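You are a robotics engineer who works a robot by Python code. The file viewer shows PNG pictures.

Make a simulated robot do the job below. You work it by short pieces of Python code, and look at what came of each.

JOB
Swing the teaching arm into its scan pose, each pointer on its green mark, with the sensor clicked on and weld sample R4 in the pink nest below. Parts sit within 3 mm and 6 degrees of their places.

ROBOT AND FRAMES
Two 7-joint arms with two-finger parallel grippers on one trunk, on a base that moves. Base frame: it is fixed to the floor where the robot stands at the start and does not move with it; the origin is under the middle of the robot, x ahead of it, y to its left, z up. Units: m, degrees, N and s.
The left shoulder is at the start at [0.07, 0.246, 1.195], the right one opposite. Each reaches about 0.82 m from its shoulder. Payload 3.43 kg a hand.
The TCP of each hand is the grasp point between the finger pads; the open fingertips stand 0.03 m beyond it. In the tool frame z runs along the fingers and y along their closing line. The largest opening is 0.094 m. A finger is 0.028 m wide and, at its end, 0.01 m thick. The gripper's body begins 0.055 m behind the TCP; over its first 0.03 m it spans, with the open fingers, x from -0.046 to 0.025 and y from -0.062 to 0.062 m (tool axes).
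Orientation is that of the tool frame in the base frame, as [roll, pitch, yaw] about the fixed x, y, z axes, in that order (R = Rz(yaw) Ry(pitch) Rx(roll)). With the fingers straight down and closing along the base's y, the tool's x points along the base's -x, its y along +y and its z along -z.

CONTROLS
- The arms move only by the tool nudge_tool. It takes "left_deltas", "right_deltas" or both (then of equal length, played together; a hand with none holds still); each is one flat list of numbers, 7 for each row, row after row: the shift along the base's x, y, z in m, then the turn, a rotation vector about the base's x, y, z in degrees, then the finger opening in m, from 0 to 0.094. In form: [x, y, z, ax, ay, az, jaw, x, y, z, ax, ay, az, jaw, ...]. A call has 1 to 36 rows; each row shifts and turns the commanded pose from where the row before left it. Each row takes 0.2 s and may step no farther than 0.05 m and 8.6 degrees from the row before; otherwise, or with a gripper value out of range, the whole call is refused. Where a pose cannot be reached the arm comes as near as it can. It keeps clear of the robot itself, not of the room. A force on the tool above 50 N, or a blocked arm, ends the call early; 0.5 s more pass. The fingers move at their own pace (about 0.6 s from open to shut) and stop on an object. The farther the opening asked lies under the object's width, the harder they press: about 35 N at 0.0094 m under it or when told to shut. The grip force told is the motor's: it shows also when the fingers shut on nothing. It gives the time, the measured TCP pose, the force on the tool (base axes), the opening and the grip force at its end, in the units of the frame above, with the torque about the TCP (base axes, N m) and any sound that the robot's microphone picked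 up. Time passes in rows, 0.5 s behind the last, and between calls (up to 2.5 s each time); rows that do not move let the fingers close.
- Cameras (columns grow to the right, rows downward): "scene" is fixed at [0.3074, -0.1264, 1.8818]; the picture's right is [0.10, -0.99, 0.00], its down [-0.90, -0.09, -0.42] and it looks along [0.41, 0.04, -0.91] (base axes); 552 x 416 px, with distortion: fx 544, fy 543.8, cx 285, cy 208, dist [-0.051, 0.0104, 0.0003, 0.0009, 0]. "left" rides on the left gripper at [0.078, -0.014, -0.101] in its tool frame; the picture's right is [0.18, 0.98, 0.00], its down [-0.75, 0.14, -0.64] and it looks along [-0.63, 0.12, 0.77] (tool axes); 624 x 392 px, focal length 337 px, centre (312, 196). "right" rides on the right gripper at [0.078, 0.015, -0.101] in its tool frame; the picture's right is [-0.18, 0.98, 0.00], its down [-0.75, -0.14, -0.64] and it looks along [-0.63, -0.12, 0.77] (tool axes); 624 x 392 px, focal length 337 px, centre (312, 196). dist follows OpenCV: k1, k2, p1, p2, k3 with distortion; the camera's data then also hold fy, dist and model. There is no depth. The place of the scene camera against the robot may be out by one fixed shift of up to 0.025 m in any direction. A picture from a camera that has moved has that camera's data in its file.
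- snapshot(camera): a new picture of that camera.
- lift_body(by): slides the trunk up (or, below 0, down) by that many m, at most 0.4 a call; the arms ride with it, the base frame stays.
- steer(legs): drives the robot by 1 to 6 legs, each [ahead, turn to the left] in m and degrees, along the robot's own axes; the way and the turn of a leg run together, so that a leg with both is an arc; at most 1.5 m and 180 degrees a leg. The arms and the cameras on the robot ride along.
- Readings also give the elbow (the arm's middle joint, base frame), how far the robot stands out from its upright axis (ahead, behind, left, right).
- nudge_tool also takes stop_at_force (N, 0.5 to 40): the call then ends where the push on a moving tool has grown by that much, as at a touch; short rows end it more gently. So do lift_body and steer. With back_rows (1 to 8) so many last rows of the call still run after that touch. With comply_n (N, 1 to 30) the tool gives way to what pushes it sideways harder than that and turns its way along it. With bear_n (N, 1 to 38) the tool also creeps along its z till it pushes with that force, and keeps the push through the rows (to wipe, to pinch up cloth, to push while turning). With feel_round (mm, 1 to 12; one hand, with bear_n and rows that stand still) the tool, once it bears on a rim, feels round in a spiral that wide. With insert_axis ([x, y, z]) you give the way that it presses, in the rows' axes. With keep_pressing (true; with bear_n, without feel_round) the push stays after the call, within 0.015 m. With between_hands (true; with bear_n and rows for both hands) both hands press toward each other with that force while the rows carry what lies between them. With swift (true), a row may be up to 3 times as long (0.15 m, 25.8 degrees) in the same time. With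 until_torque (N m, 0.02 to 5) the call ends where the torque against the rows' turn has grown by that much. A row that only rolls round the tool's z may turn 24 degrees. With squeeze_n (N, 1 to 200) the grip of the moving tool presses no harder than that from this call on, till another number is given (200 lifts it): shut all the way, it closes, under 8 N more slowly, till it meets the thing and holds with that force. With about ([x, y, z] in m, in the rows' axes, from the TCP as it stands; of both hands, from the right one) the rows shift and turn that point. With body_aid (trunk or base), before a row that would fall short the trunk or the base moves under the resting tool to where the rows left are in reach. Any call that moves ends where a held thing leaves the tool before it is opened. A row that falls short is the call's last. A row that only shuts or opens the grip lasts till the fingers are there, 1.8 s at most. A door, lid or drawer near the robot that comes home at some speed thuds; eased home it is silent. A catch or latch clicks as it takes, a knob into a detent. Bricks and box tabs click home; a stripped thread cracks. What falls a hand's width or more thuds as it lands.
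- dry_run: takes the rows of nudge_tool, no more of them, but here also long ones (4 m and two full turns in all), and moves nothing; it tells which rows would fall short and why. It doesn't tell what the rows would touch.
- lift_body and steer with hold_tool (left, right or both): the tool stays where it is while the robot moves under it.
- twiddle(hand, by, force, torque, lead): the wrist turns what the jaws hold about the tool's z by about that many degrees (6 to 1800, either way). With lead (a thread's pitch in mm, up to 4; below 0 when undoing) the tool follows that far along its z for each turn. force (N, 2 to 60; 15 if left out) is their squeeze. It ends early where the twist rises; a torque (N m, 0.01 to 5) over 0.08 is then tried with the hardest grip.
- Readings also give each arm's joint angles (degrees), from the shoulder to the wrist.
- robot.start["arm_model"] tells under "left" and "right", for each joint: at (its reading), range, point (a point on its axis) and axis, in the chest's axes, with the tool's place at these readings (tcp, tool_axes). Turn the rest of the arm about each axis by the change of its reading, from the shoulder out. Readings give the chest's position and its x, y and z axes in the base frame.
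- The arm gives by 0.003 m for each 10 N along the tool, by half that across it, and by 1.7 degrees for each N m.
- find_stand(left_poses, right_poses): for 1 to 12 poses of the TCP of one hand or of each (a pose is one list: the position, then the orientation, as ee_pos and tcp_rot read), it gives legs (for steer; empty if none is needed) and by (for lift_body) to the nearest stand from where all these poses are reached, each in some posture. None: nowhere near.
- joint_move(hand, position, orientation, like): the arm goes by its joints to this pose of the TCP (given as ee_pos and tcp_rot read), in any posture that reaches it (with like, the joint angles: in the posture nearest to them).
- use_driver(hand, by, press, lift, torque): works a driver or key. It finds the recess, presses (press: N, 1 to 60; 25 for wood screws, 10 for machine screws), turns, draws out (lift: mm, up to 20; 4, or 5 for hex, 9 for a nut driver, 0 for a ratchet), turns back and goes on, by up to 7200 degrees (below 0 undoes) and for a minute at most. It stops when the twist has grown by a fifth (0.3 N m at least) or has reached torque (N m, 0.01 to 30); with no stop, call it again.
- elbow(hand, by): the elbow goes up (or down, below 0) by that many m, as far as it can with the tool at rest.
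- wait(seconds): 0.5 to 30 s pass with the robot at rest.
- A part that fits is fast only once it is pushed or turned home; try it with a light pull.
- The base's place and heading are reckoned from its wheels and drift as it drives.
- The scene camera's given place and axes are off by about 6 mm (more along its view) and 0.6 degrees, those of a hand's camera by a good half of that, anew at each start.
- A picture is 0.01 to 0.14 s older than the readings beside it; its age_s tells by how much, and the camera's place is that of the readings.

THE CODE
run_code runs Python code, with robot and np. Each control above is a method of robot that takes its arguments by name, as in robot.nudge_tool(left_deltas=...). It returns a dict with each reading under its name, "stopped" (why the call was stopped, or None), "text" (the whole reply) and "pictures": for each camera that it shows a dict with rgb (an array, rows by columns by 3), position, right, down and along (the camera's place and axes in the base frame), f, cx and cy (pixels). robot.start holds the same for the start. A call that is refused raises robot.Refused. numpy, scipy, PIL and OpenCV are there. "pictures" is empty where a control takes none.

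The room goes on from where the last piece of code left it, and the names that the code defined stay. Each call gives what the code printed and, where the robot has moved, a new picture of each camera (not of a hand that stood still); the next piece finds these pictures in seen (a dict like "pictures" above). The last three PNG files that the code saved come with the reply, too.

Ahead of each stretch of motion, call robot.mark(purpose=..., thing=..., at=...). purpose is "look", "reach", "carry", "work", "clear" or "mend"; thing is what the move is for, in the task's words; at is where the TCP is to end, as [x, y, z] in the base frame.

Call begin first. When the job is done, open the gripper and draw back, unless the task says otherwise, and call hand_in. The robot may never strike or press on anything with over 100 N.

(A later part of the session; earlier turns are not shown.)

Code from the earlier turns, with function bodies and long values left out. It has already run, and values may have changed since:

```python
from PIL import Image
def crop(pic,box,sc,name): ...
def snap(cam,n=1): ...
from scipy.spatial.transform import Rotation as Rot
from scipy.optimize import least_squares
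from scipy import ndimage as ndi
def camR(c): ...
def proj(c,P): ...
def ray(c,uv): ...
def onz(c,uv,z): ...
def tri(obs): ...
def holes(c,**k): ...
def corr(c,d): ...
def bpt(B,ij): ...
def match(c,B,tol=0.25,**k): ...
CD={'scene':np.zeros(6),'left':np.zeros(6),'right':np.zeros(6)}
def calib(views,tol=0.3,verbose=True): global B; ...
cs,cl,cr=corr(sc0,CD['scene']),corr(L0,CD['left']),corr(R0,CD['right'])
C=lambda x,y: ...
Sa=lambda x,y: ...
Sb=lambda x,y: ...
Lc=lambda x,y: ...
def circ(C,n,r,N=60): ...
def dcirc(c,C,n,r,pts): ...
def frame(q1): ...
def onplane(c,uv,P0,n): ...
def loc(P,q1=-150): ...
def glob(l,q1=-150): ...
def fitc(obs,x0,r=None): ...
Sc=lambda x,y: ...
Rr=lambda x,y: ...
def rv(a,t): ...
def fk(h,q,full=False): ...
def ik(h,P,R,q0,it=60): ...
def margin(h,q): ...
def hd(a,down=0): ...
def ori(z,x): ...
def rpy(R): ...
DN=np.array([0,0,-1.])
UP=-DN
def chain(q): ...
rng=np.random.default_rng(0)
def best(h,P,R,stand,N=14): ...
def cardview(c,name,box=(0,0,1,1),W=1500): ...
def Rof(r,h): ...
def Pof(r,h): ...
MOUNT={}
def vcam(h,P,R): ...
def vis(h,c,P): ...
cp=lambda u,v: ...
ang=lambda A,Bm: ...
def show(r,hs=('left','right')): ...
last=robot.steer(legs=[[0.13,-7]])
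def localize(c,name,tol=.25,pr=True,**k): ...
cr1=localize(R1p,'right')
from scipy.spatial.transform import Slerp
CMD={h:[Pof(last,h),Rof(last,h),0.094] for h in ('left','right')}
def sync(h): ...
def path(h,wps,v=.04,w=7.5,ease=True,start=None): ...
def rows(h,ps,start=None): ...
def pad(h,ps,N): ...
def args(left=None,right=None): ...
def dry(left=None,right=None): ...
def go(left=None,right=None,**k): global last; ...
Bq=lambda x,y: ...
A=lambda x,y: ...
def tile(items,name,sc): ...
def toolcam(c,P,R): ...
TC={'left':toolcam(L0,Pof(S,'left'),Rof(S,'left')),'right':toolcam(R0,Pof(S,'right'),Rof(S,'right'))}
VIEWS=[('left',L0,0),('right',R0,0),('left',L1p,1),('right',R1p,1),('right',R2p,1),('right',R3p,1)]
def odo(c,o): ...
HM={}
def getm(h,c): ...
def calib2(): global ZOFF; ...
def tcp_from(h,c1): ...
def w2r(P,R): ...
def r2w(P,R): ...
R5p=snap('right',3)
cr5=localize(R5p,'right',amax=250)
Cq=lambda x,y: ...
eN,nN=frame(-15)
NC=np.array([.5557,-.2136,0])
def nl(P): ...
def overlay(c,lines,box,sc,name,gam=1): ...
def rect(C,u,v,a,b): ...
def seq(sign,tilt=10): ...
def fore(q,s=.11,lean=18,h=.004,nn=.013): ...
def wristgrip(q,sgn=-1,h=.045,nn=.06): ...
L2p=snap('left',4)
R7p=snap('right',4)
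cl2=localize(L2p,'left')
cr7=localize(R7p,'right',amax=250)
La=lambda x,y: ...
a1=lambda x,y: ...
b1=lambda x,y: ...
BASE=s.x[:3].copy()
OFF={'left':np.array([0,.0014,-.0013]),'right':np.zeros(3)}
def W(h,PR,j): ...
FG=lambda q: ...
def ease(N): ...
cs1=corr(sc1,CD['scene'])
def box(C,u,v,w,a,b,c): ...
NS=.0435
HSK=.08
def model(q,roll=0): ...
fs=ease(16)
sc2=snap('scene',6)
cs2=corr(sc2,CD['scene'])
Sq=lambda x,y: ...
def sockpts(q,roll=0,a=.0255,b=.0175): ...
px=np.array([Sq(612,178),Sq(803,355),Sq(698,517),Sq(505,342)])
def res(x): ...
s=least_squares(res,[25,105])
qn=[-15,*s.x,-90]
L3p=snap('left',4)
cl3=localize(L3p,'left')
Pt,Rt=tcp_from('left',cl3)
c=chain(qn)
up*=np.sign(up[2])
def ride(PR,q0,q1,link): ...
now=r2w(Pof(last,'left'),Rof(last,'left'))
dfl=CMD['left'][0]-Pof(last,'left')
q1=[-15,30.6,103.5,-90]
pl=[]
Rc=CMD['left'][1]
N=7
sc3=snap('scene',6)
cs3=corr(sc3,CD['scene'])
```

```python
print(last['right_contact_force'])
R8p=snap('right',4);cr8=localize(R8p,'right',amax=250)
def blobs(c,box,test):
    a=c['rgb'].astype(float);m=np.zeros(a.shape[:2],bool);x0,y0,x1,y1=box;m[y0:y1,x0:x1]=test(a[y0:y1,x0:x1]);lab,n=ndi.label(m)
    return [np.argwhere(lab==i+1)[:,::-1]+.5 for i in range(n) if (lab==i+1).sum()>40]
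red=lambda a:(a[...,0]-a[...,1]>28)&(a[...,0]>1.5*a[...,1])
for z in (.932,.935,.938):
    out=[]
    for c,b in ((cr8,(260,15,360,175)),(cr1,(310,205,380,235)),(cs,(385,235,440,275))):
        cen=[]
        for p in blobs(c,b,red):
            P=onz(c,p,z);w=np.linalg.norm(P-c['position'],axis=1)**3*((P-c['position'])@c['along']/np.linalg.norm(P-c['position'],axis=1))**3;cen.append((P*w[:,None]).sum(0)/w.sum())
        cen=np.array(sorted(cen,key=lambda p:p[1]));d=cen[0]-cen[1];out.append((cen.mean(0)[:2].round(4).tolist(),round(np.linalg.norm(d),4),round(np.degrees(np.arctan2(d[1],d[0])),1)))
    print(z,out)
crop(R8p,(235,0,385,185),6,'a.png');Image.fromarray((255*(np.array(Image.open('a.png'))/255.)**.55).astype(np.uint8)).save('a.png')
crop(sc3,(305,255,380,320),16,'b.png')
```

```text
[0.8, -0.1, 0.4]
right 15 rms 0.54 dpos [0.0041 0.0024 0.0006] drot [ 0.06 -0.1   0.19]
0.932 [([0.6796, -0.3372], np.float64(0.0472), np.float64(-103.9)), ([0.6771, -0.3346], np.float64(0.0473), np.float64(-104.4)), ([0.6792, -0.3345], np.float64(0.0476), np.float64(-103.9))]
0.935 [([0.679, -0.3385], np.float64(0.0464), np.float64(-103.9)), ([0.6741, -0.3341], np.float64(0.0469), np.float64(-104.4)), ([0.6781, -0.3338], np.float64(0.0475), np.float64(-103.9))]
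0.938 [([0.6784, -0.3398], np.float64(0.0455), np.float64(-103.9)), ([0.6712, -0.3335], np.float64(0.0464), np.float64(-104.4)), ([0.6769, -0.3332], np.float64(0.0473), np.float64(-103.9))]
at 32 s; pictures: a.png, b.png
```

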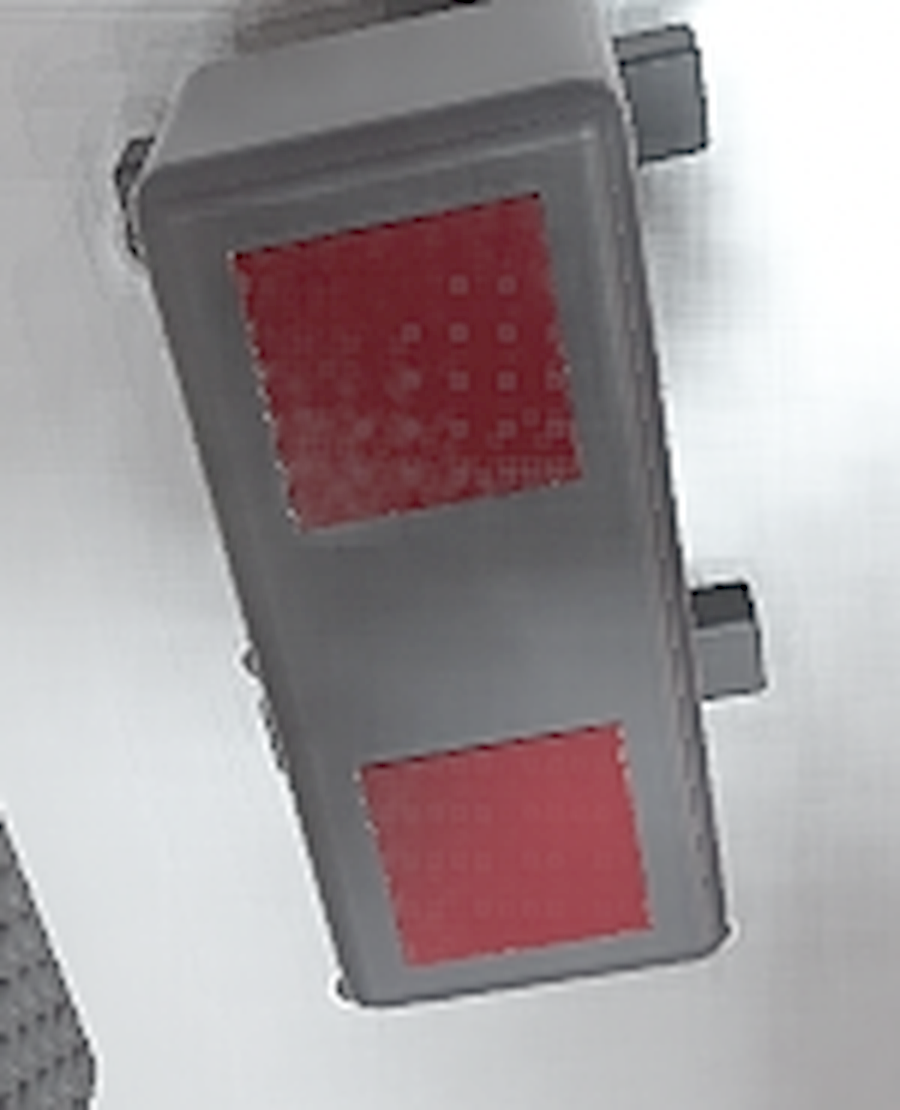

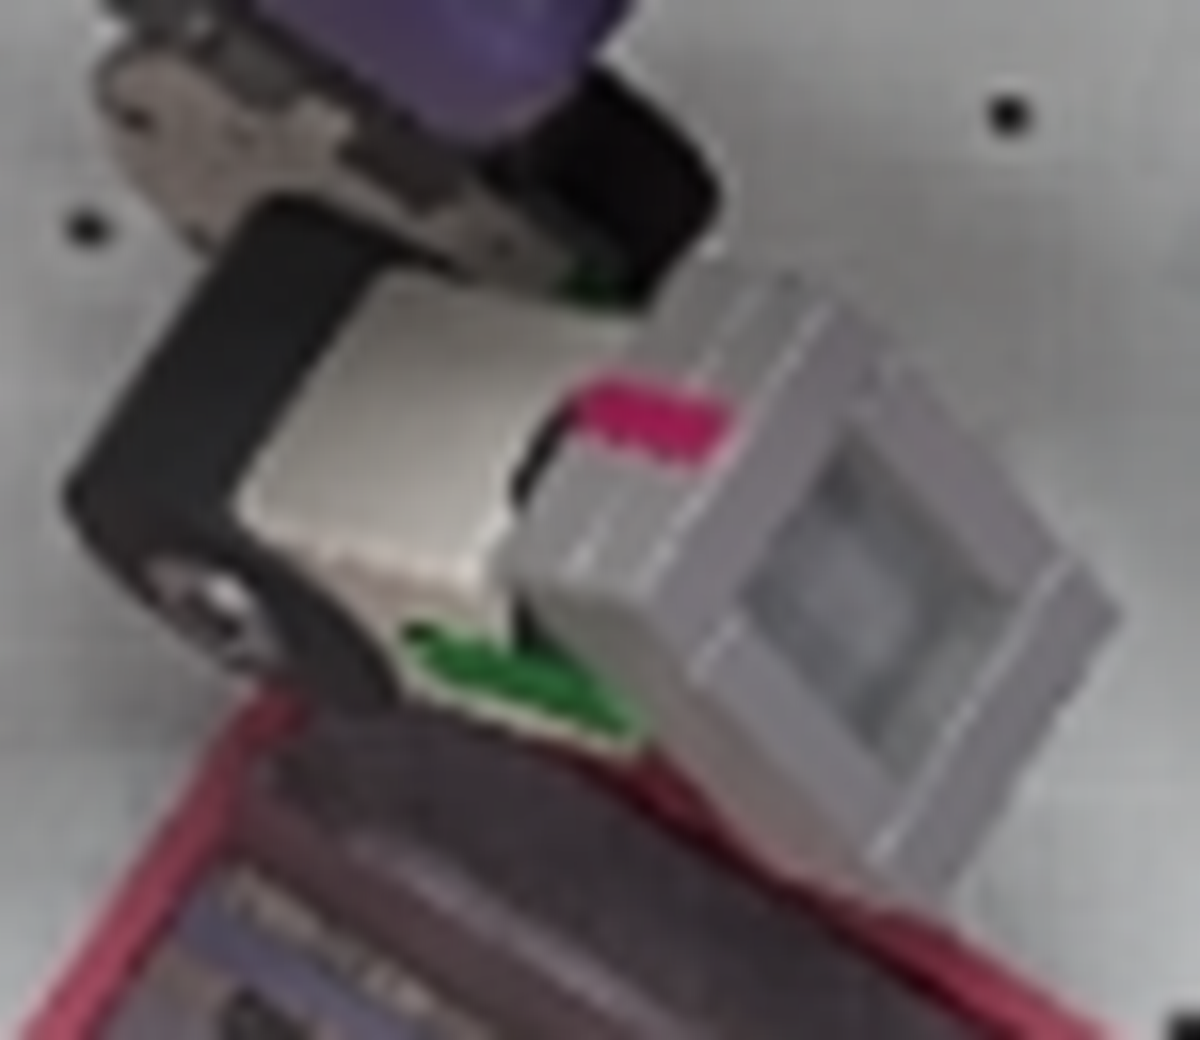

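```python
Cq=lambda x,y:(235+x/6,y/6);SC=np.array([.6807,-.3354,.928]);us,vs=hd(-103.9),hd(166.1)
def sl(P): d=P-SC;return np.c_[d@us,d@vs,P[:,2]]
print('top',sl(onz(cr8,[Cq(138,190),Cq(620,85),Cq(728,945),Cq(345,995)],.926)))
print('bottom edge',sl(onplane(cr8,[Cq(200,66),Cq(480,2)],SC+.042*us,us)))
print('rail top',sl(onplane(cr8,[Cq(700,50),Cq(620,66)],SC+.034*us,us)))
def wp(q,t,n_,h):
    c=chain(q);t3=np.cross(c['n'],c['d3']);t3=t3*np.sign(np.cross(c['n'],UP)@c['e']);return c['W']+t*t3+n_*c['n']+h*c['d3']
s3=lambda x,y:(305+x/16,255+y/16);s2=lambda x,y:(270+x/8,230+y/8);s1=lambda x,y:(180+x/10,140+y/10);l3=lambda x,y:(190+x/3.5,y/3.5)
# kinds: top, bot (socket), pk (pocket), hub, lk (link end)
O_=[(0,cs,'top',1,1,Sa(118,183)),(0,cs,'top',-1,1,Sa(578,110)),(0,cs,'top',-1,-1,Sa(590,372)),(0,cs,'top',1,-1,Sa(130,440)),(0,cs,'bot',1,-1,Sa(188,537)),
(1,cs1,'top',-1,-1,s1(742,197)),(1,cs1,'top',1,-1,s1(1082,402)),(1,cs1,'top',1,1,s1(915,610)),(1,cs1,'top',-1,1,s1(575,402)),(1,cs1,'bot',1,1,s1(915,682)),(1,cs1,'hub',0,0,s1(768,775)),
(1,cs1,'pk',-1,-1,s1(778,277)),(1,cs1,'pk',1,-1,s1(978,402)),(1,cs1,'pk',1,1,s1(872,526)),(1,cs1,'pk',-1,1,s1(682,405)),(1,cs1,'lk',1,1,s1(868,668)),(1,cs1,'lk',-1,1,s1(680,560)),
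(2,cs2,'top',-1,-1,s2(612,178)),(2,cs2,'top',1,-1,s2(803,355)),(2,cs2,'top',1,1,s2(698,517)),(2,cs2,'top',-1,1,s2(505,342)),(2,cs2,'hub',0,0,s2(362,412)),(2,cs2,'bot',-1,1,s2(452,335)),(2,cs2,'bot',-1,-1,s2(545,175)),
(2,cl3,'top',-1,-1,l3(806,138)),(2,cl3,'top',-1,1,l3(1250,232)),(2,cl3,'bot',-1,-1,l3(713,220)),(2,cl3,'bot',-1,1,l3(1075,292)),(2,cl3,'lk',-1,-1,l3(712,160)),
(3,cs3,'top',-1,-1,s3(835,300)),(3,cs3,'top',1,-1,s3(1122,610)),(3,cs3,'top',1,1,s3(935,900)),(3,cs3,'top',-1,1,s3(652,605)),(3,cs3,'hub',0,0,s3(215,608)),(3,cs3,'bot',-1,-1,s3(712,250)),(3,cs3,'bot',-1,1,s3(510,575)),(3,cs3,'lk',-1,1,s3(480,580))]
def res(x):
    ns,hs,hb,a,b,nh,pa,pb,la,lb,lh=x[:11];Q=[[-150,-15,105,-90],[-15+x[11],-15,105,-90],[-15+x[12],x[13],x[14],-90],[-15+x[15],x[16],x[17],-90]];r=[]
    for k,c,kind,i,j,px in O_:
        t={'top':(i*a,ns+j*b,hs),'bot':(i*a,ns+j*b,hb),'pk':(i*pa,ns+j*pb,hs),'hub':(0,nh,0),'lk':(i*la,ns+j*lb,lh)}[kind]
        r.append((proj(c,wp(Q[k],*t))[0]-px)/(1 if c is cl3 else .4))
    return np.r_[np.concatenate(r),x[[11,12,15]]/.2]
s=least_squares(res,[.042,.08,.06,.0255,.0175,.06,.015,.01,.015,.015,.046,0,0,20,101,0,30,104],x_scale='jac',loss='soft_l1');print(s.x,np.abs(s.fun).max())
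```

```text
top [[ 0.0419 -0.0192  0.926 ]
 [ 0.0422  0.0205  0.926 ]
 [-0.0405  0.0206  0.926 ]
 [-0.0393 -0.0203  0.926 ]]
bottom edge [[ 0.042  -0.0184  0.8826]
 [ 0.042   0.0094  0.8807]]
rail top [[0.034  0.0299 0.8811]
 [0.034  0.022  0.8808]]
[  0.0435   0.0788   0.0591   0.0257   0.0178   0.0628   0.0148   0.0107   0.0145   0.0144   0.0433   0.0383   0.4737  20.2483 102.7486   1.0915  31.2409
 105.084 ] 5.457335031821097
at 32 s; pictures: none, as the robot has not moved
```

```python
HSK=.079
WG=lambda q,back=0:wristgrip(q,-1,.034,.065+back)
pose=lambda PR:[*map(float,PR[0]),*map(float,rpy(PR[1]))]
LP=[WG([-15,30,105,-90],.05),WG([-15,30,105,-90]),WG([-15,30,75,-90]),WG([-15,30,75,-10]),WG([-15,30,75,75]),WG([-15,30,75,75],.06)]
c=chain([-15,30,75,-90]);Ps=c['W']+NS*c['n']+(HSK+.047+.008)*c['d3'];Ri=ori(-c['d3'],c['e'])
RP=[(Ps+.04*c['d3'],Ri),(Ps,Ri),(Ps,rv(c['d3'],90)@Ri),(Ps+.05*c['d3'],rv(c['d3'],90)@Ri)]
print(robot.find_stand(left_poses=[pose(a) for a in LP],right_poses=[pose(a) for a in RP]))
def track(h,seq,stand,q0):
    Rz=rv(UP,stand[2]);o=[];q=np.array(q0,float)
    for P,R in seq:
        q2=ik(h,Rz.T@(P-np.array([stand[0],stand[1],stand[3]])),Rz.T@R,q,200)
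        o.append(None if q2 is None else q2.round());q=q if q2 is None else q2
    return o
for st in ([.03,.003,-7.2,1.195],[.04,.01,-17,1.195],[.05,.01,-25,1.195]):
    print(st);Rz=rv(UP,st[2])
    for (P,R),q in zip(LP,track('left',LP,st,[103,0,77,105,-120,-114,129])): print('  L',q,(Rz.T@(P-.19*R[:,2]-[st[0],st[1],0])).round(2))
    for q in track('right',RP,st,[150,60,40,110,-20,-110,0]): print('  R',q)
```

```text
code44:8: UserWarning: Gimbal lock detected. Setting third angle to zero since it is not possible to uniquely determine all angles.
  print(robot.find_stand(left_poses=[pose(a) for a in LP],right_poses=[pose(a) for a in RP]))
{'stopped': None, 'text': 'legs: []\nby: -0.1', 'legs': [], 'by': -0.1, 'pictures': {}}
[0.03, 0.003, -7.2, 1.195]
  L [ 106.    2.   53.  113. -150. -102.  116.] [ 0.32 -0.03  1.05]
  L [ 107.   -2.   52.  103. -153.  -92.  114.] [ 0.36 -0.05  1.05]
  L [ 108.    3.   69.  104. -146.  -90.  126.] [ 0.35 -0.08  1.15]
  L [ 127.  -17.   51.  100. -133.  -86.   70.] [ 0.34 -0.1   1.11]
  L [ 132.  -23.   41.  102. -134.  -84.   -2.] [ 0.35 -0.07  1.08]
  L [ 135.  -21.   46.  115. -128.  -95.    3.] [ 0.3  -0.05  1.08]
  R [ 145.   35.   53.   79.   -6. -106.   -2.]
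  R [143.  36.  53.  84. -12. -99.  -3.]
  R [ 128.   42.   76.   84.  -21. -111.  -80.]
  R [ 132.   40.   75.   77.  -13. -119.  -78.]
[0.04, 0.01, -17, 1.195]
  L [ 106.   11.   52.  121. -143. -114.  121.] [0.31 0.02 1.05]
  L [ 108.    8.   49.  112. -147. -103.  119.] [0.36 0.01 1.05]
  L [ 110.   12.   67.  113. -140. -101.  131.] [ 0.35 -0.03  1.15]
  L [ 126.   -8.   50.  108. -128.  -96.   72.] [ 0.34 -0.05  1.11]
  L [ 139.  -23.   36.  111. -124.  -88.    7.] [ 0.35 -0.02  1.08]
  L [ 143.  -22.   42.  122. -117.  -98.   13.] [ 0.29 -0.01  1.08]
  R [ 138.   23.   59.   68.   -3. -107.   -7.]
  R [136.  24.  58.  74.  -8. -99.  -8.]
  R [ 122.   28.   81.   74.  -20. -111.  -85.]
  R [ 126.   26.   81.   67.  -13. -120.  -83.]
[0.05, 0.01, -25, 1.195]
  L [ 106.   18.   49.  128. -137. -126.  128.] [0.29 0.06 1.05]
  L [ 110.   15.   46.  120. -141. -113.  124.] [0.34 0.05 1.05]
  L [ 112.   20.   64.  122. -135. -110.  136.] [0.34 0.02 1.15]
  L [ 127.    0.   48.  117. -123. -106.   77.] [ 0.34 -0.01  1.11]
  L [ 140.  -17.   33.  119. -119.  -95.   11.] [0.34 0.03 1.08]
  L [ 143.  -18.   39.  129. -110. -106.   18.] [0.28 0.03 1.08]
  R [ 134.   12.   63.   59.    0. -109.   -9.]
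  R [ 132.   13.   62.   65.   -5. -101.  -11.]
  R [ 119.   17.   84.   65.  -20. -113.  -88.]
  R [ 123.   14.   85.   57.  -12. -121.  -86.]
at 32 s; pictures: scene
```

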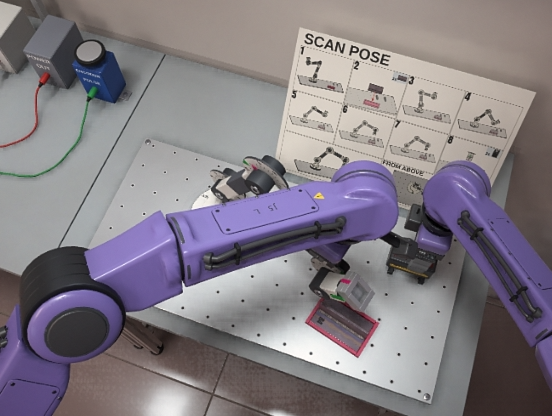

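```python
Pt,Rt=tcp_from('right',cr8);Pt7,Rt7=tcp_from('right',cr7);print(Pt,Pt7,rpy(Rt7))
Pw,Rw=r2w(*CMD['right'][:2]);print(Pw,rpy(Rw));OFF['right']=(Pt+Pt7)/2-Pw;print(OFF)
g=W('right',(np.r_[SC[:2],.935],ori(DN,hd(-103.9))),.06)
pr=path('right',[g],v=.02)+[g,(g[0],g[1],0.)]
Pl,Rl=Pof(last,'left'),Rof(last,'left');nn=frame(-15)[1]
pl=[(Pl,Rl,.045),(Pl,Rl,.06)]+path('left',[(Pl+[0,0,.04]+.004*nn,Rl,.065),(Pl+[0,0,.07]+.06*nn,ori(DN,hd(-130)),.065)],v=.03,start=(Pl,Rl,.06))
dry(left=pl,right=pr)
robot.mark(purpose='reach',thing='sensor',at=g[0].tolist())
go(left=pl,right=pr)
sc4=snap('scene',6);cs4=corr(sc4,CD['scene'])
overlay(cs4,model([-15,30,105,-90]),(180,130,400,340),5,'a.png')
```

```text
[ 0.6779 -0.3359  1.0011] [ 0.6789 -0.3357  1.0015] [ 179.5771   -0.1621 -103.9545]
[ 0.679 -0.335  1.   ] [-180.     0.  -103.8]
{'left': array([ 0.    ,  0.0014, -0.0013]), 'right': array([-0.0006, -0.0008,  0.0013])}
dry 7 7 every row is in reach
left err [-0.0004  0.0008  0.0001] [ 0.22 -0.05 -0.1 ]
right err [-0.0007  0.0017  0.0007] [0.02 0.1  0.08]
t 34.5 stopped None base [0.1339, -0.0095, -7.2] chest [0.1303, -0.0074, 1.1954]
left [0.5674, -0.1383, 1.1729] [179.9, 0.2, -130.1] F [-0.6, 0.9, -0.2] T [-0.05, -0.01, 0.0] w 0.0649 0.2 q [136.6, -1.4, 62.9, 77.8, -8.8, -96.4, 149.1]
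right [0.6776, -0.3363, 0.9344] [179.9, 0.0, -104.1] F [-0.5, -0.1, -0.5] T [0.06, 0.01, 0.02] w 0.0415 34.6 q [101.2, 40.3, 61.3, 79.4, -52.5, -84.4, -24.0]
["left joints allow a turn about the tool's z of: [360.0, -40.0]", "right joints allow a turn about the tool's z of: [250.0, -150.0]"]
at 35 s; pictures: scene, right, left, a.png
```

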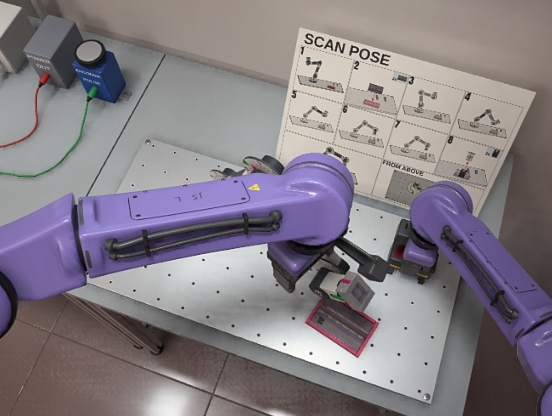

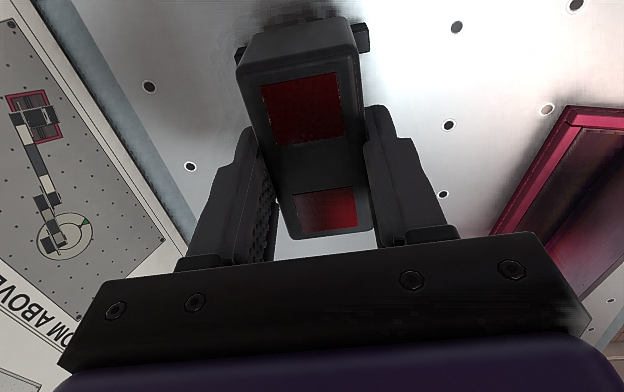

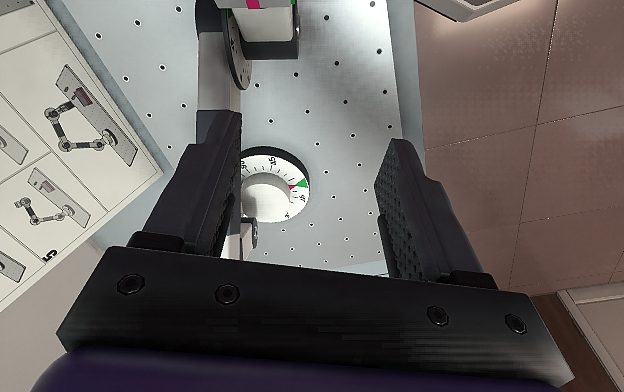

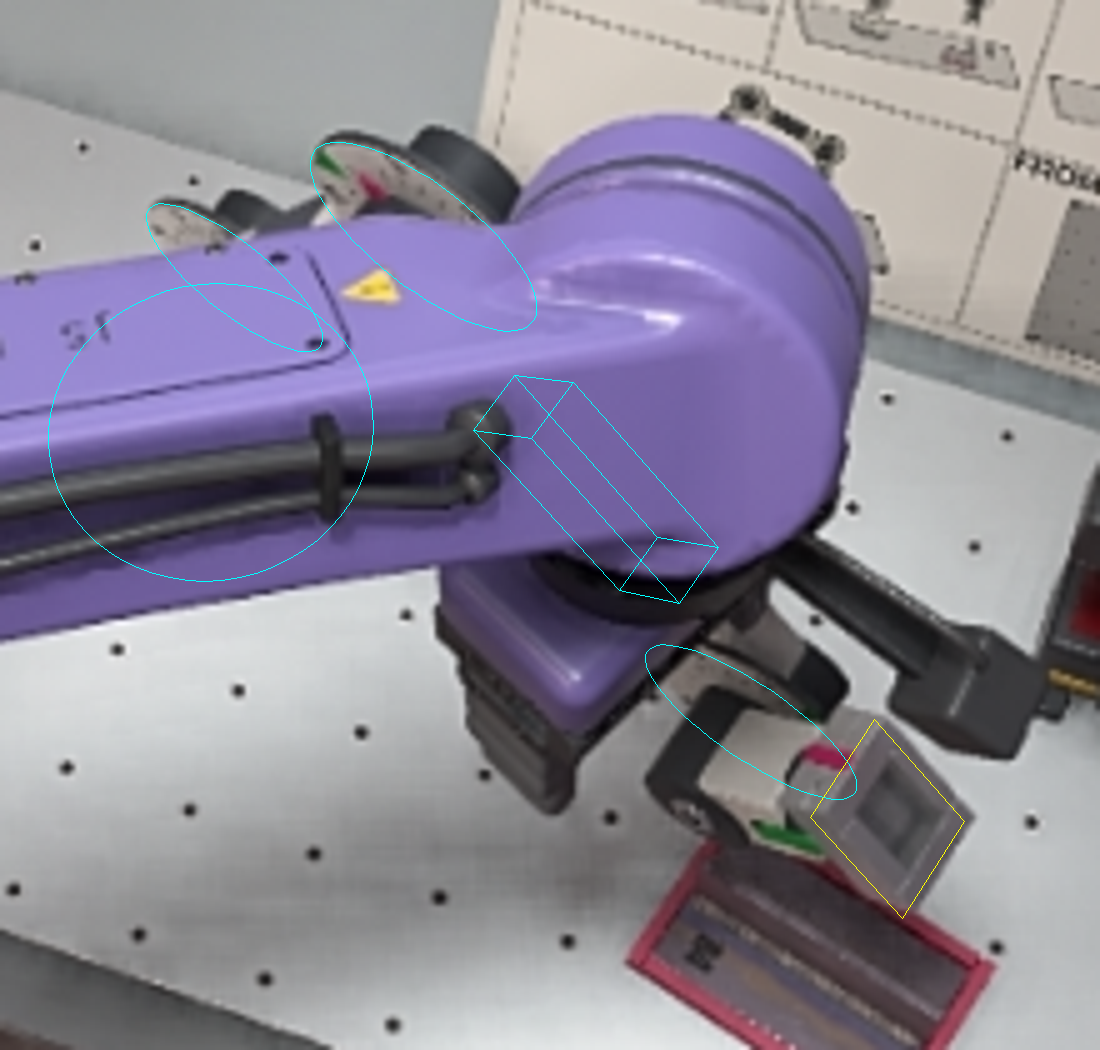

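```python
R9p=snap('right',4);cr9=localize(R9p,'right',amax=300)
P0,R0_=CMD['right'][:2]
robot.mark(purpose='carry',thing='sensor',at=[.50,-.42,1.08])
go(right=path('right',[(P0+[0,0,.04],R0_,0),(P0+[-.012,0,.145],R0_,0)],v=.035))
assert last['right_width']>.035 and not last['stopped']
last=robot.steer(legs=[[-.095,-12]]);show(last);sync('left');sync('right')
```

```text
right 3 rms 0.04 dpos [0.0047 0.0017 0.0002] drot [ 0.13 -0.03  0.25]
right err [ 0.0002  0.001  -0.0007] [0.05 0.19 0.08]
t 36.3 stopped None base [0.1339, -0.0095, -7.2] chest [0.1307, -0.0077, 1.1959]
right [0.6665, -0.337, 1.078] [179.8, 0.0, -104.1] F [0.5, 0.4, -2.1] T [0.02, -0.02, -0.01] w 0.0415 34.5 q [117.5, 42.4, 62.0, 82.5, -37.1, -102.2, -17.2]
["right joints allow a turn about the tool's z of: [250.0, -190.0]"]
t 38.3 stopped None base [0.0406, 0.0136, -19.8] chest [0.0385, 0.0132, 1.1955]
left [0.4368, -0.208, 1.173] [179.9, 0.2, -142.5] F [0.5, 1.3, -0.1] T [0.01, 0.02, 0.0] w 0.0649 0.0 q [135.7, -0.9, 63.8, 77.9, -9.7, -97.0, 149.9]
right [0.4924, -0.4239, 1.0784] [179.7, -0.1, -116.7] F [0.4, -0.5, -1.8] T [0.03, 0.0, 0.01] w 0.0415 35.2 q [117.5, 42.3, 62.0, 82.5, -37.1, -102.2, -17.2]
[]
at 38 s; pictures: scene, right, left
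```

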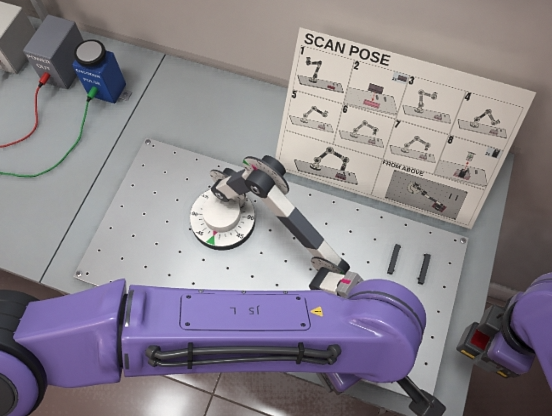

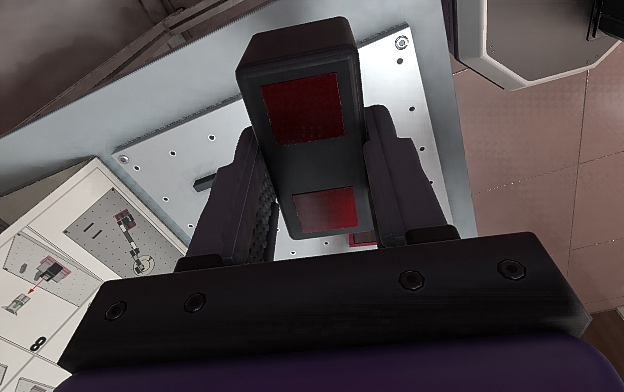

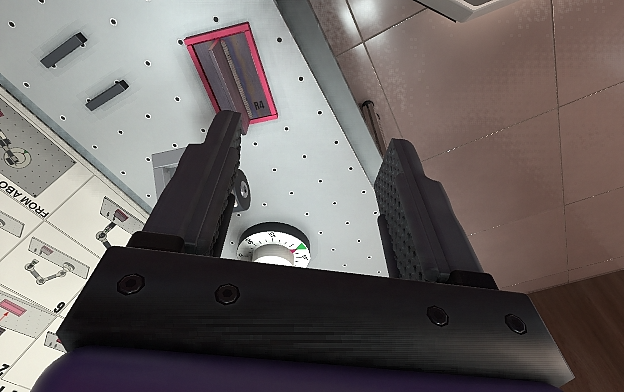

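```python
L4p=snap('left',4);R10p=snap('right',4)
VIEWS+=[('right',R5p,1),('right',R7p,1),('left',L2p,1),('left',L4p,2),('right',R10p,2)]
cl4=localize(L4p,'left');cr10=localize(R10p,'right');HM[id(L4p)]=cl4;HM[id(R10p)]=cr10;HM[id(R5p)]=cr5;HM[id(R7p)]=cr7;HM[id(L2p)]=cl2
x=calib2()
CD['left']=x[:6].copy();CD['right']=x[6:12].copy();ODO=x[22:25].copy()
MT={h:corr(TC[h],CD[h]) for h in TC}
for h in MT: MOUNT[h]=(MT[h]['position'],camR(MT[h]))
OFF={'left':np.zeros(3),'right':np.zeros(3)}
for h,c in (('left',cl4),('right',cr10)): print(h,tcp_from(h,c)[0]-r2w(Pof(last,h),Rof(last,h))[0])
sc5=snap('scene',6);cs5=corr(sc5,CD['scene'])
overlay(cs5,model([-15,30,105,-90]),(185,145,375,300),7,'a.png')
overlay(cl4,[rect(NC+[0,0,.881],eN,nN,.05,.03)],(175,10,295,140),8,'b.png')
```

```text
left 37 rms 0.09 dpos [ 0.0053  0.0024 -0.0002] drot [0.01 0.1  0.41]
right 11 rms 0.18 dpos [ 0.0063  0.0034 -0.0007] drot [ 0.09 -0.    0.33]
mounts [-0.     -0.0022 -0.002   0.0069  0.109  -0.0313] [-0.0019 -0.0008 -0.0014  0.3753  0.3251  0.2083] tip [0.0138 0.0304 0.0012] z 0.0002546453098019205 odo [[0.0021491987240898065, 0.0015792596438578884, 0.07334813702026484], [0.0024560535474069953, 0.0032744412329903196, 0.27480099719602713], [0.004414836431871409, 0.004377989171135277, 0.38285390807480724]]
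tip res px [ 0.4 -0.1 -0.3  0.1  0.5  0.  -0.4 -1.5 -0.3  0.3 -0.2  1.1  0.1  0.1  0.4 -0.2  0.1  0.9 -0.1  0.  -0.7 -0.3]
[[ 0.3 -0.4  0.8  0.   0.1  0.3]
 [-0.3  0.4  0.3 -0.2  0.2 -0.5]
 [ 2.5 -0.6 -1.3  0.5  0.2  0.2]
 [-1.6 -0.4 -0.  -0.1 -0.4 -0.2]
 [ 0.2  0.5 -0.1 -0.8  0.6  0.2]
 [-0.3  1.3  0.1  0.2  0.5 -0.3]
 [-0.3  0.1 -0.3  0.2 -0.1  0.7]
 [-0.1  0.7  0.5 -0.1  0.5 -0.9]
 [-0.4 -1.6 -1.3  0.1  0.5 -0.7]
 [-0.3  0.3  0.5  0.1  0.7  0.4]
 [ 0.2 -0.3  0.9  0.5 -0.1 -0.3]]
left [-0.0002  0.001  -0.0019]
right [-0.0016  0.002  -0.0006]
at 38 s; pictures: a.png, b.png
```

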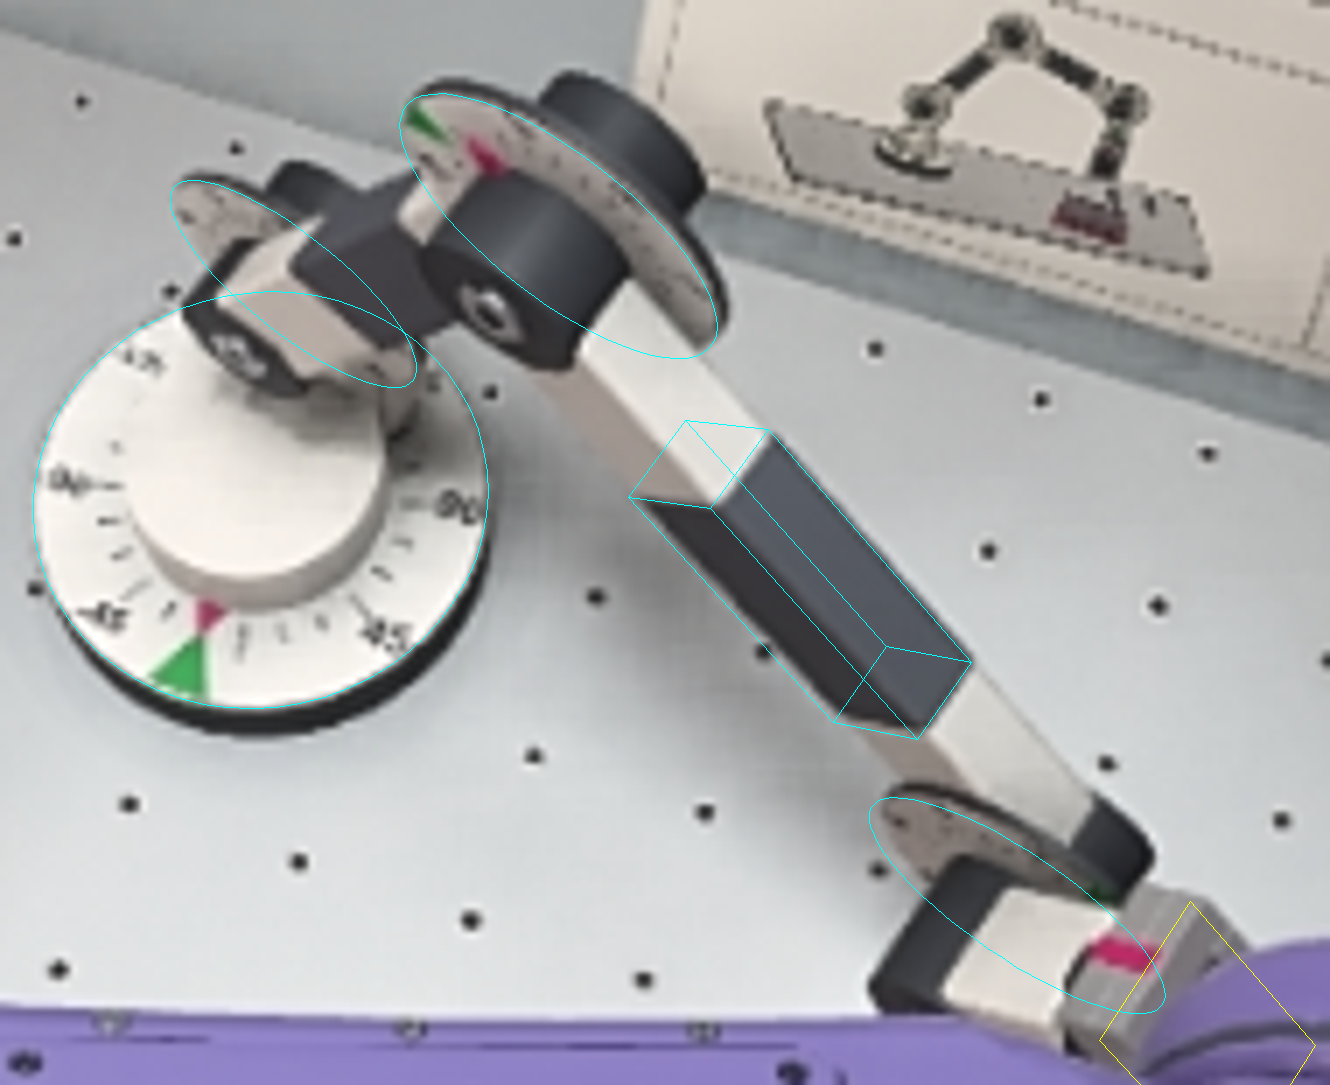

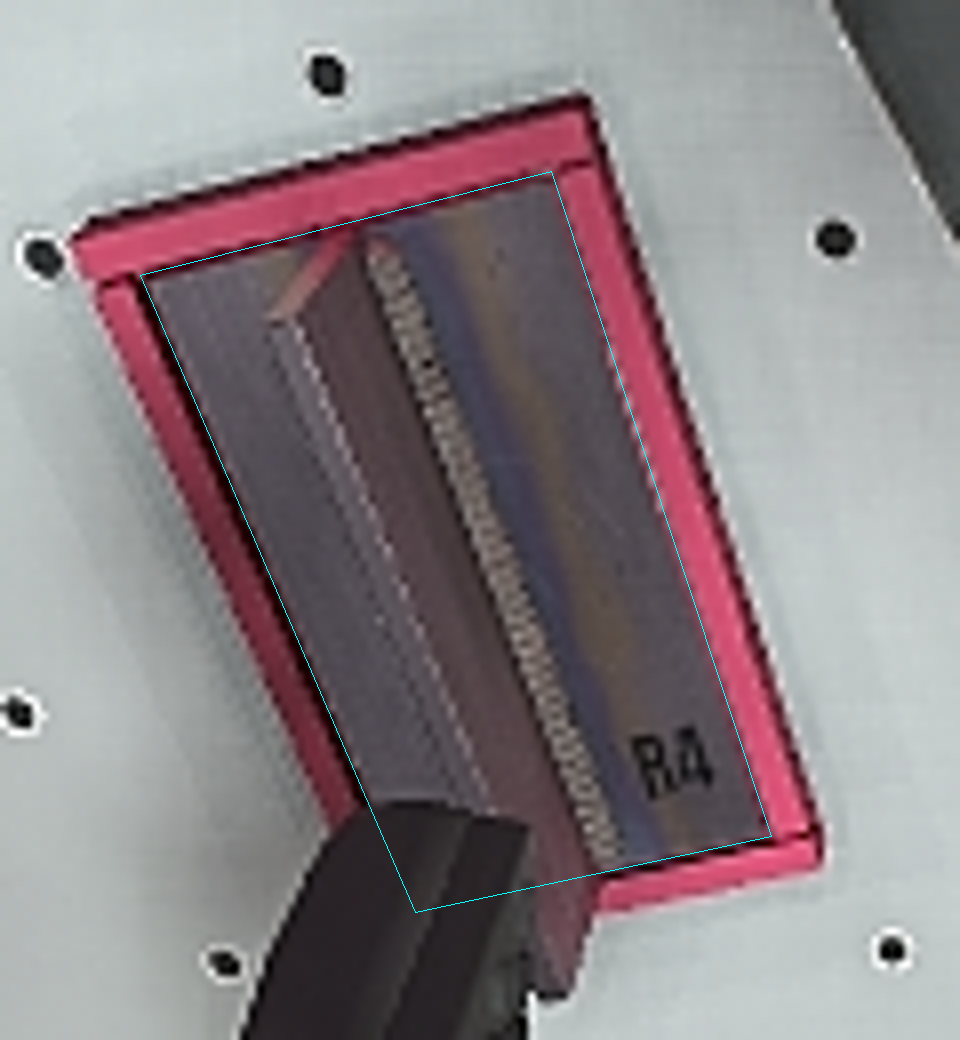

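```python
from scipy.spatial import cKDTree
def bx(lo,hi,st=.006):
    g=np.meshgrid(*[np.linspace(a,b,max(2,int((b-a)/st)+1)) for a,b in zip(lo,hi)],indexing='ij');P=np.stack(g,-1).reshape(-1,3)
    return P[((np.abs(P-lo)<1e-9)|(np.abs(P-hi)<1e-9)).any(1)]
def handparts(h,w):
    sy=-1 if h=='left' else 1;A=np.array
    sp=rng.normal(size=(500,3));sp=sp/np.linalg.norm(sp,axis=1)[:,None]*.065+[0,0,-.19]
    return dict(fing=np.r_[bx(A([-.014,w/2,.005]),A([.014,w/2+.011,.03])),bx(A([-.014,-w/2-.011,.005]),A([.014,-w/2,.03])),bx(A([-.016,w/2,-.055]),A([.016,w/2+.018,.005])),bx(A([-.016,-w/2-.018,-.055]),A([.016,-w/2,.005]))],
      body=np.r_[bx(A([-.046,-.065,-.085]),A([.025,.065,-.055])),bx(A([-.055,-.065,-.14]),A([.04,.065,-.085]),.01),sp],
      cam=np.r_[bx(A([.062,sy*.014-.022,-.135]),A([.108,sy*.014+.022,-.09]),.008),bx(A([.03,sy*.014-.01,-.135]),A([.07,sy*.014+.01,-.115]),.008)])
def armcloud(q,roll=0,sensor=False):
    c=chain(q);n=c['n'];A=np.array;o=[]
    def put(O,d,P,u=None): u=np.cross(n,d) if u is None else u;o.append(O+P[:,:1]*u+P[:,1:2]*np.cross(d,u)+P[:,2:]*d)
    put(c['O']-.0165*n,c['d1'],bx(A([-.017,-.012,0]),A([.017,.012,.22])));put(c['E']+.0095*n,c['d2'],bx(A([-.015,-.011,0]),A([.015,.011,.2])))
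    put(c['W']+NS*n,c['d3'],bx(A([-.0145,-.0145,0]),A([.0145,.0145,.059]),.004));u=rv(c['d3'],roll)@np.cross(n,c['d3'])
    put(c['W']+NS*n,c['d3'],bx(A([-.026,-.018,.059]),A([.026,.018,HSK]),.004),u)
    if sensor: put(c['W']+NS*n,c['d3'],bx(A([-.042,-.02,HSK]),A([.042,.02,HSK+.047]),.005),u)
    for C,n0,n1,nd in ((c['O'],-.052,-.004,-.029),(c['E'],-.028,.022,-.003),(c['W'],-.002,.063,.024)):
        o+=[circ(C+k*n,n,.022,30) for k in np.linspace(n0,n1,10)]+[circ(C+nd*n,n,r) for r in (.026,.031,.036,.04)]+[circ(C+n1*n,n,r,20) for r in (.002,.01,.016)]
    return np.concatenate(o)
def clear(h,ps,cloud):
    T=cKDTree(cloud);out={}
    for P,R,w in ps:
        P,R=r2w(P,R)
        for k,pt in handparts(h,max(w,.028)).items():
            X=P+pt@R.T;out.setdefault(k,[]).append(T.query(X)[0].min());out.setdefault('zmin',[]).append(X[:,2].min())
    return {k:round(float(min(v)),4) for k,v in out.items()}
qa=[-14.7,30,104.6,-90]
pre=W('left',WG(qa,.05),.06);gr=W('left',WG(qa),.055)
P0,R0_=CMD['left'][:2];Rm=Slerp([0,1],Rot.from_matrix([R0_,pre[1]]))(.5).as_matrix()
pl=path('left',[((P0+pre[0])/2+[0,0,0],Rm,.06),pre],w=8)
print(ang(R0_,pre[1]),clear('left',pl,armcloud(qa)),clear('left',[gr],armcloud(qa)))
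sw=[W('left',WG([-15,30,e_,-90]),0) for e_ in (95,85,75)]+[W('left',WG([-15,30,75,w_]),0) for w_ in (-50,-10,30,75)]
dry(left=pl+[gr]+sw+[W('left',WG([-15,30,75,75],.07),.06)])
for w_ in (-90,-30,30,75): print(w_,clear('left',[W('left',WG([-15,30,75,w_]),.05)],armcloud([-15,30,75,w_],90,True)))
```

```text
132.6202532401395 {'fing': 0.023, 'zmin': 0.949, 'body': 0.1046, 'cam': 0.1421} {'fing': 0.0092, 'zmin': 0.949, 'body': 0.057, 'cam': 0.0922}
dry 27 0 every row is in reach
-90 {'fing': 0.0094, 'zmin': 1.0349, 'body': 0.0345, 'cam': 0.0922}
-30 {'fing': 0.0094, 'zmin': 1.0513, 'body': 0.0345, 'cam': 0.0922}
30 {'fing': 0.0094, 'zmin': 1.0068, 'body': 0.0345, 'cam': 0.0922}
75 {'fing': 0.0093, 'zmin': 1.0167, 'body': 0.0345, 'cam': 0.0922}
at 38 s; pictures: scene
```

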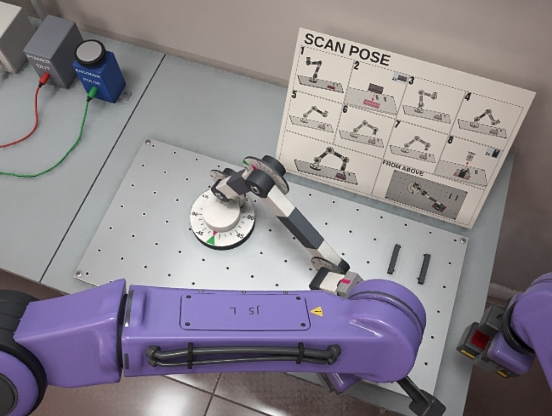

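```python
robot.mark(purpose='reach',thing='teaching arm',at=gr[0].tolist())
go(left=pl);print(last['left_elbow'])
L5p=snap('left',4);cl5=localize(L5p,'left')
def model2(q,roll=0,sensor=False):
    c=chain(q);n=c['n'];t3=np.cross(n,c['d3']);u=rv(c['d3'],roll)@t3;v=np.cross(c['d3'],u)
    Ls=[circ(c['O']-.028*n,n,.04),circ(c['E']-.002*n,n,.04),circ(c['W']+.024*n,n,.04),circ(c['W']+.063*n,n,.022),circ(c['E']+.022*n,n,.022),circ(BASE,UP,.0634)]
    Ls+=box(c['E']+.1*c['d2']+.0095*n,c['d2'],n,np.cross(n,c['d2']),.039,.011,.015)
    Ls+=[(a,'yellow') for a in box(c['W']+NS*n+.069*c['d3'],u,v,c['d3'],.0257,.0178,.01)]
    Ls+=[(a,'orange') for a in box(c['W']+NS*n+.03*c['d3'],t3,n,c['d3'],.0145,.0145,.014)]
    if sensor: Ls+=[(a,'lime') for a in box(c['W']+NS*n+(HSK+.0235)*c['d3'],u,v,c['d3'],.042,.02,.0235)]
    return Ls
overlay(cl5,model2(qa),(0,0,624,392),2.5,'a.png',.7)
```

```text
left err [-0.0003 -0.0003 -0.0003] [ 0.16  0.07 -0.08]
t 42.5 stopped None base [0.0405, 0.0137, -19.8] chest [0.04, 0.0137, 1.1933]
left [0.5023, -0.1606, 1.0509] [90.2, 45.3, 61.2] F [0.5, 0.1, 0.2] T [-0.03, -0.01, -0.01] w 0.06 0.1 q [125.6, -7.5, 39.0, 122.2, -125.0, -111.6, 143.7]
["left joints allow a turn about the tool's z of: [30.0, -70.0]"]
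[0.3976, 0.0872, 1.3417]
Traceback (most recent call last):
  File "code15", line 5, in localize
    h,ij=match(corr(c0,d),B,tol if it==0 else .06,**k)
         ~~~~~^^^^^^^^^^^^^^^^^^^^^^^^^^^^^^^^^^^^^^^^
  File "code5", line 12, in match
    h=holes(c,**k);P=onz(c,h,B[2]);a=np.radians(B[3]);d=P[:,:2]-B[:2]
                     ~~~^^^^^^^^^^
  File "code3", line 22, in onz
    d=ray(c,uv); t=(z-c['position'][2])/d[:,2]; return c['position']+d*t[:,None]
  File "code3", line 19, in ray
    n=cv2.undistortPoints(uv[:,None,:],K,np.array(c.get('dist',np.zeros(5)),float))[:,0,:]
      ~~~~~~~~~~~~~~~~~~~^^^^^^^^^^^^^^^^^^^^^^^^^^^^^^^^^^^^^^^^^^^^^^^^^^^^^^^^^^
cv2.error: OpenCV(4.12.0) /io/opencv/modules/core/src/matrix_transform.cpp:181: error: (-215:Assertion failed) _src.dims() <= 2 && esz <= 32 in function 'transpose'
at 43 s; pictures: scene, left
```

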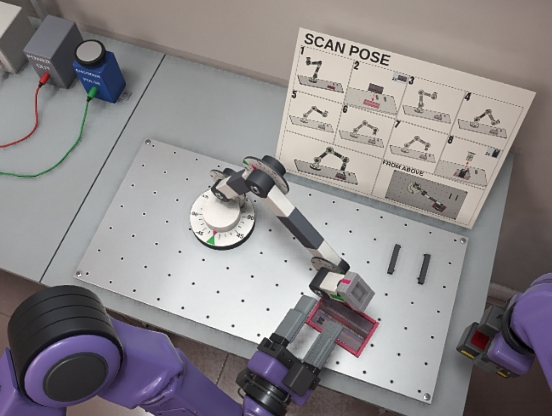

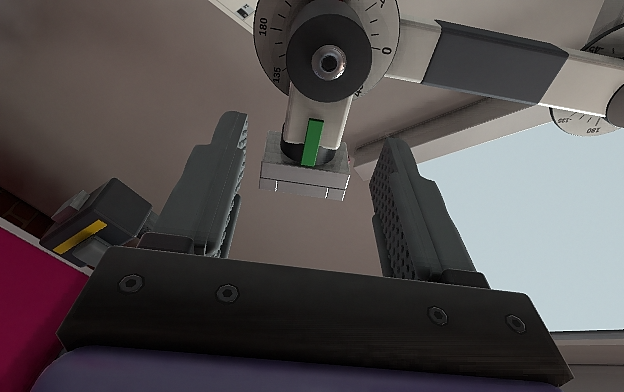

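```python
def wcam(c,h): return odo(corr(c,CD[h]),ODO)
def model2(q,roll=0,sensor=False):
    c=chain(q);n=c['n'];t3=np.cross(n,c['d3']);u=rv(c['d3'],roll)@t3;v=np.cross(c['d3'],u)
    Ls=[circ(c['O']-.028*n,n,.04),circ(c['E']-.002*n,n,.04),circ(c['W']+.024*n,n,.04),circ(c['W']+.063*n,n,.022),circ(c['E']+.022*n,n,.022),circ(BASE,UP,.0634)]
    Ls+=box(c['E']+.1*c['d2']+.0095*n,c['d2'],n,np.cross(n,c['d2']),.039,.011,.015)
    Ls+=[(a,'yellow') for a in box(c['W']+NS*n+.069*c['d3'],u,v,c['d3'],.0257,.0178,.01)]
    Ls+=[(a,'orange') for a in box(c['W']+NS*n+.03*c['d3'],t3,n,c['d3'],.0145,.0145,.014)]
    if sensor: Ls+=[(a,'lime') for a in box(c['W']+NS*n+(HSK+.0235)*c['d3'],u,v,c['d3'],.042,.02,.0235)]
    return Ls
cl5=wcam(L5p,'left')
overlay(cl5,model2(qa),(230,0,624,215),4,'a.png',.7)
sc6=snap('scene',6);cs6=corr(sc6,CD['scene']);overlay(cs6,model2(qa),(280,210,385,330),10,'b.png')
im=crop(L5p,(25,165,165,270),9,'c.png');Image.fromarray((255*(np.array(im)/255.)**.6).astype(np.uint8)).save('c.png')
dry(left=[gr]+sw+[W('left',WG([-15,30,75,75],.07),.06)])
```

```text
dry 9 0 every row is in reach
at 43 s; pictures: scene, a.png, b.png, c.png
```

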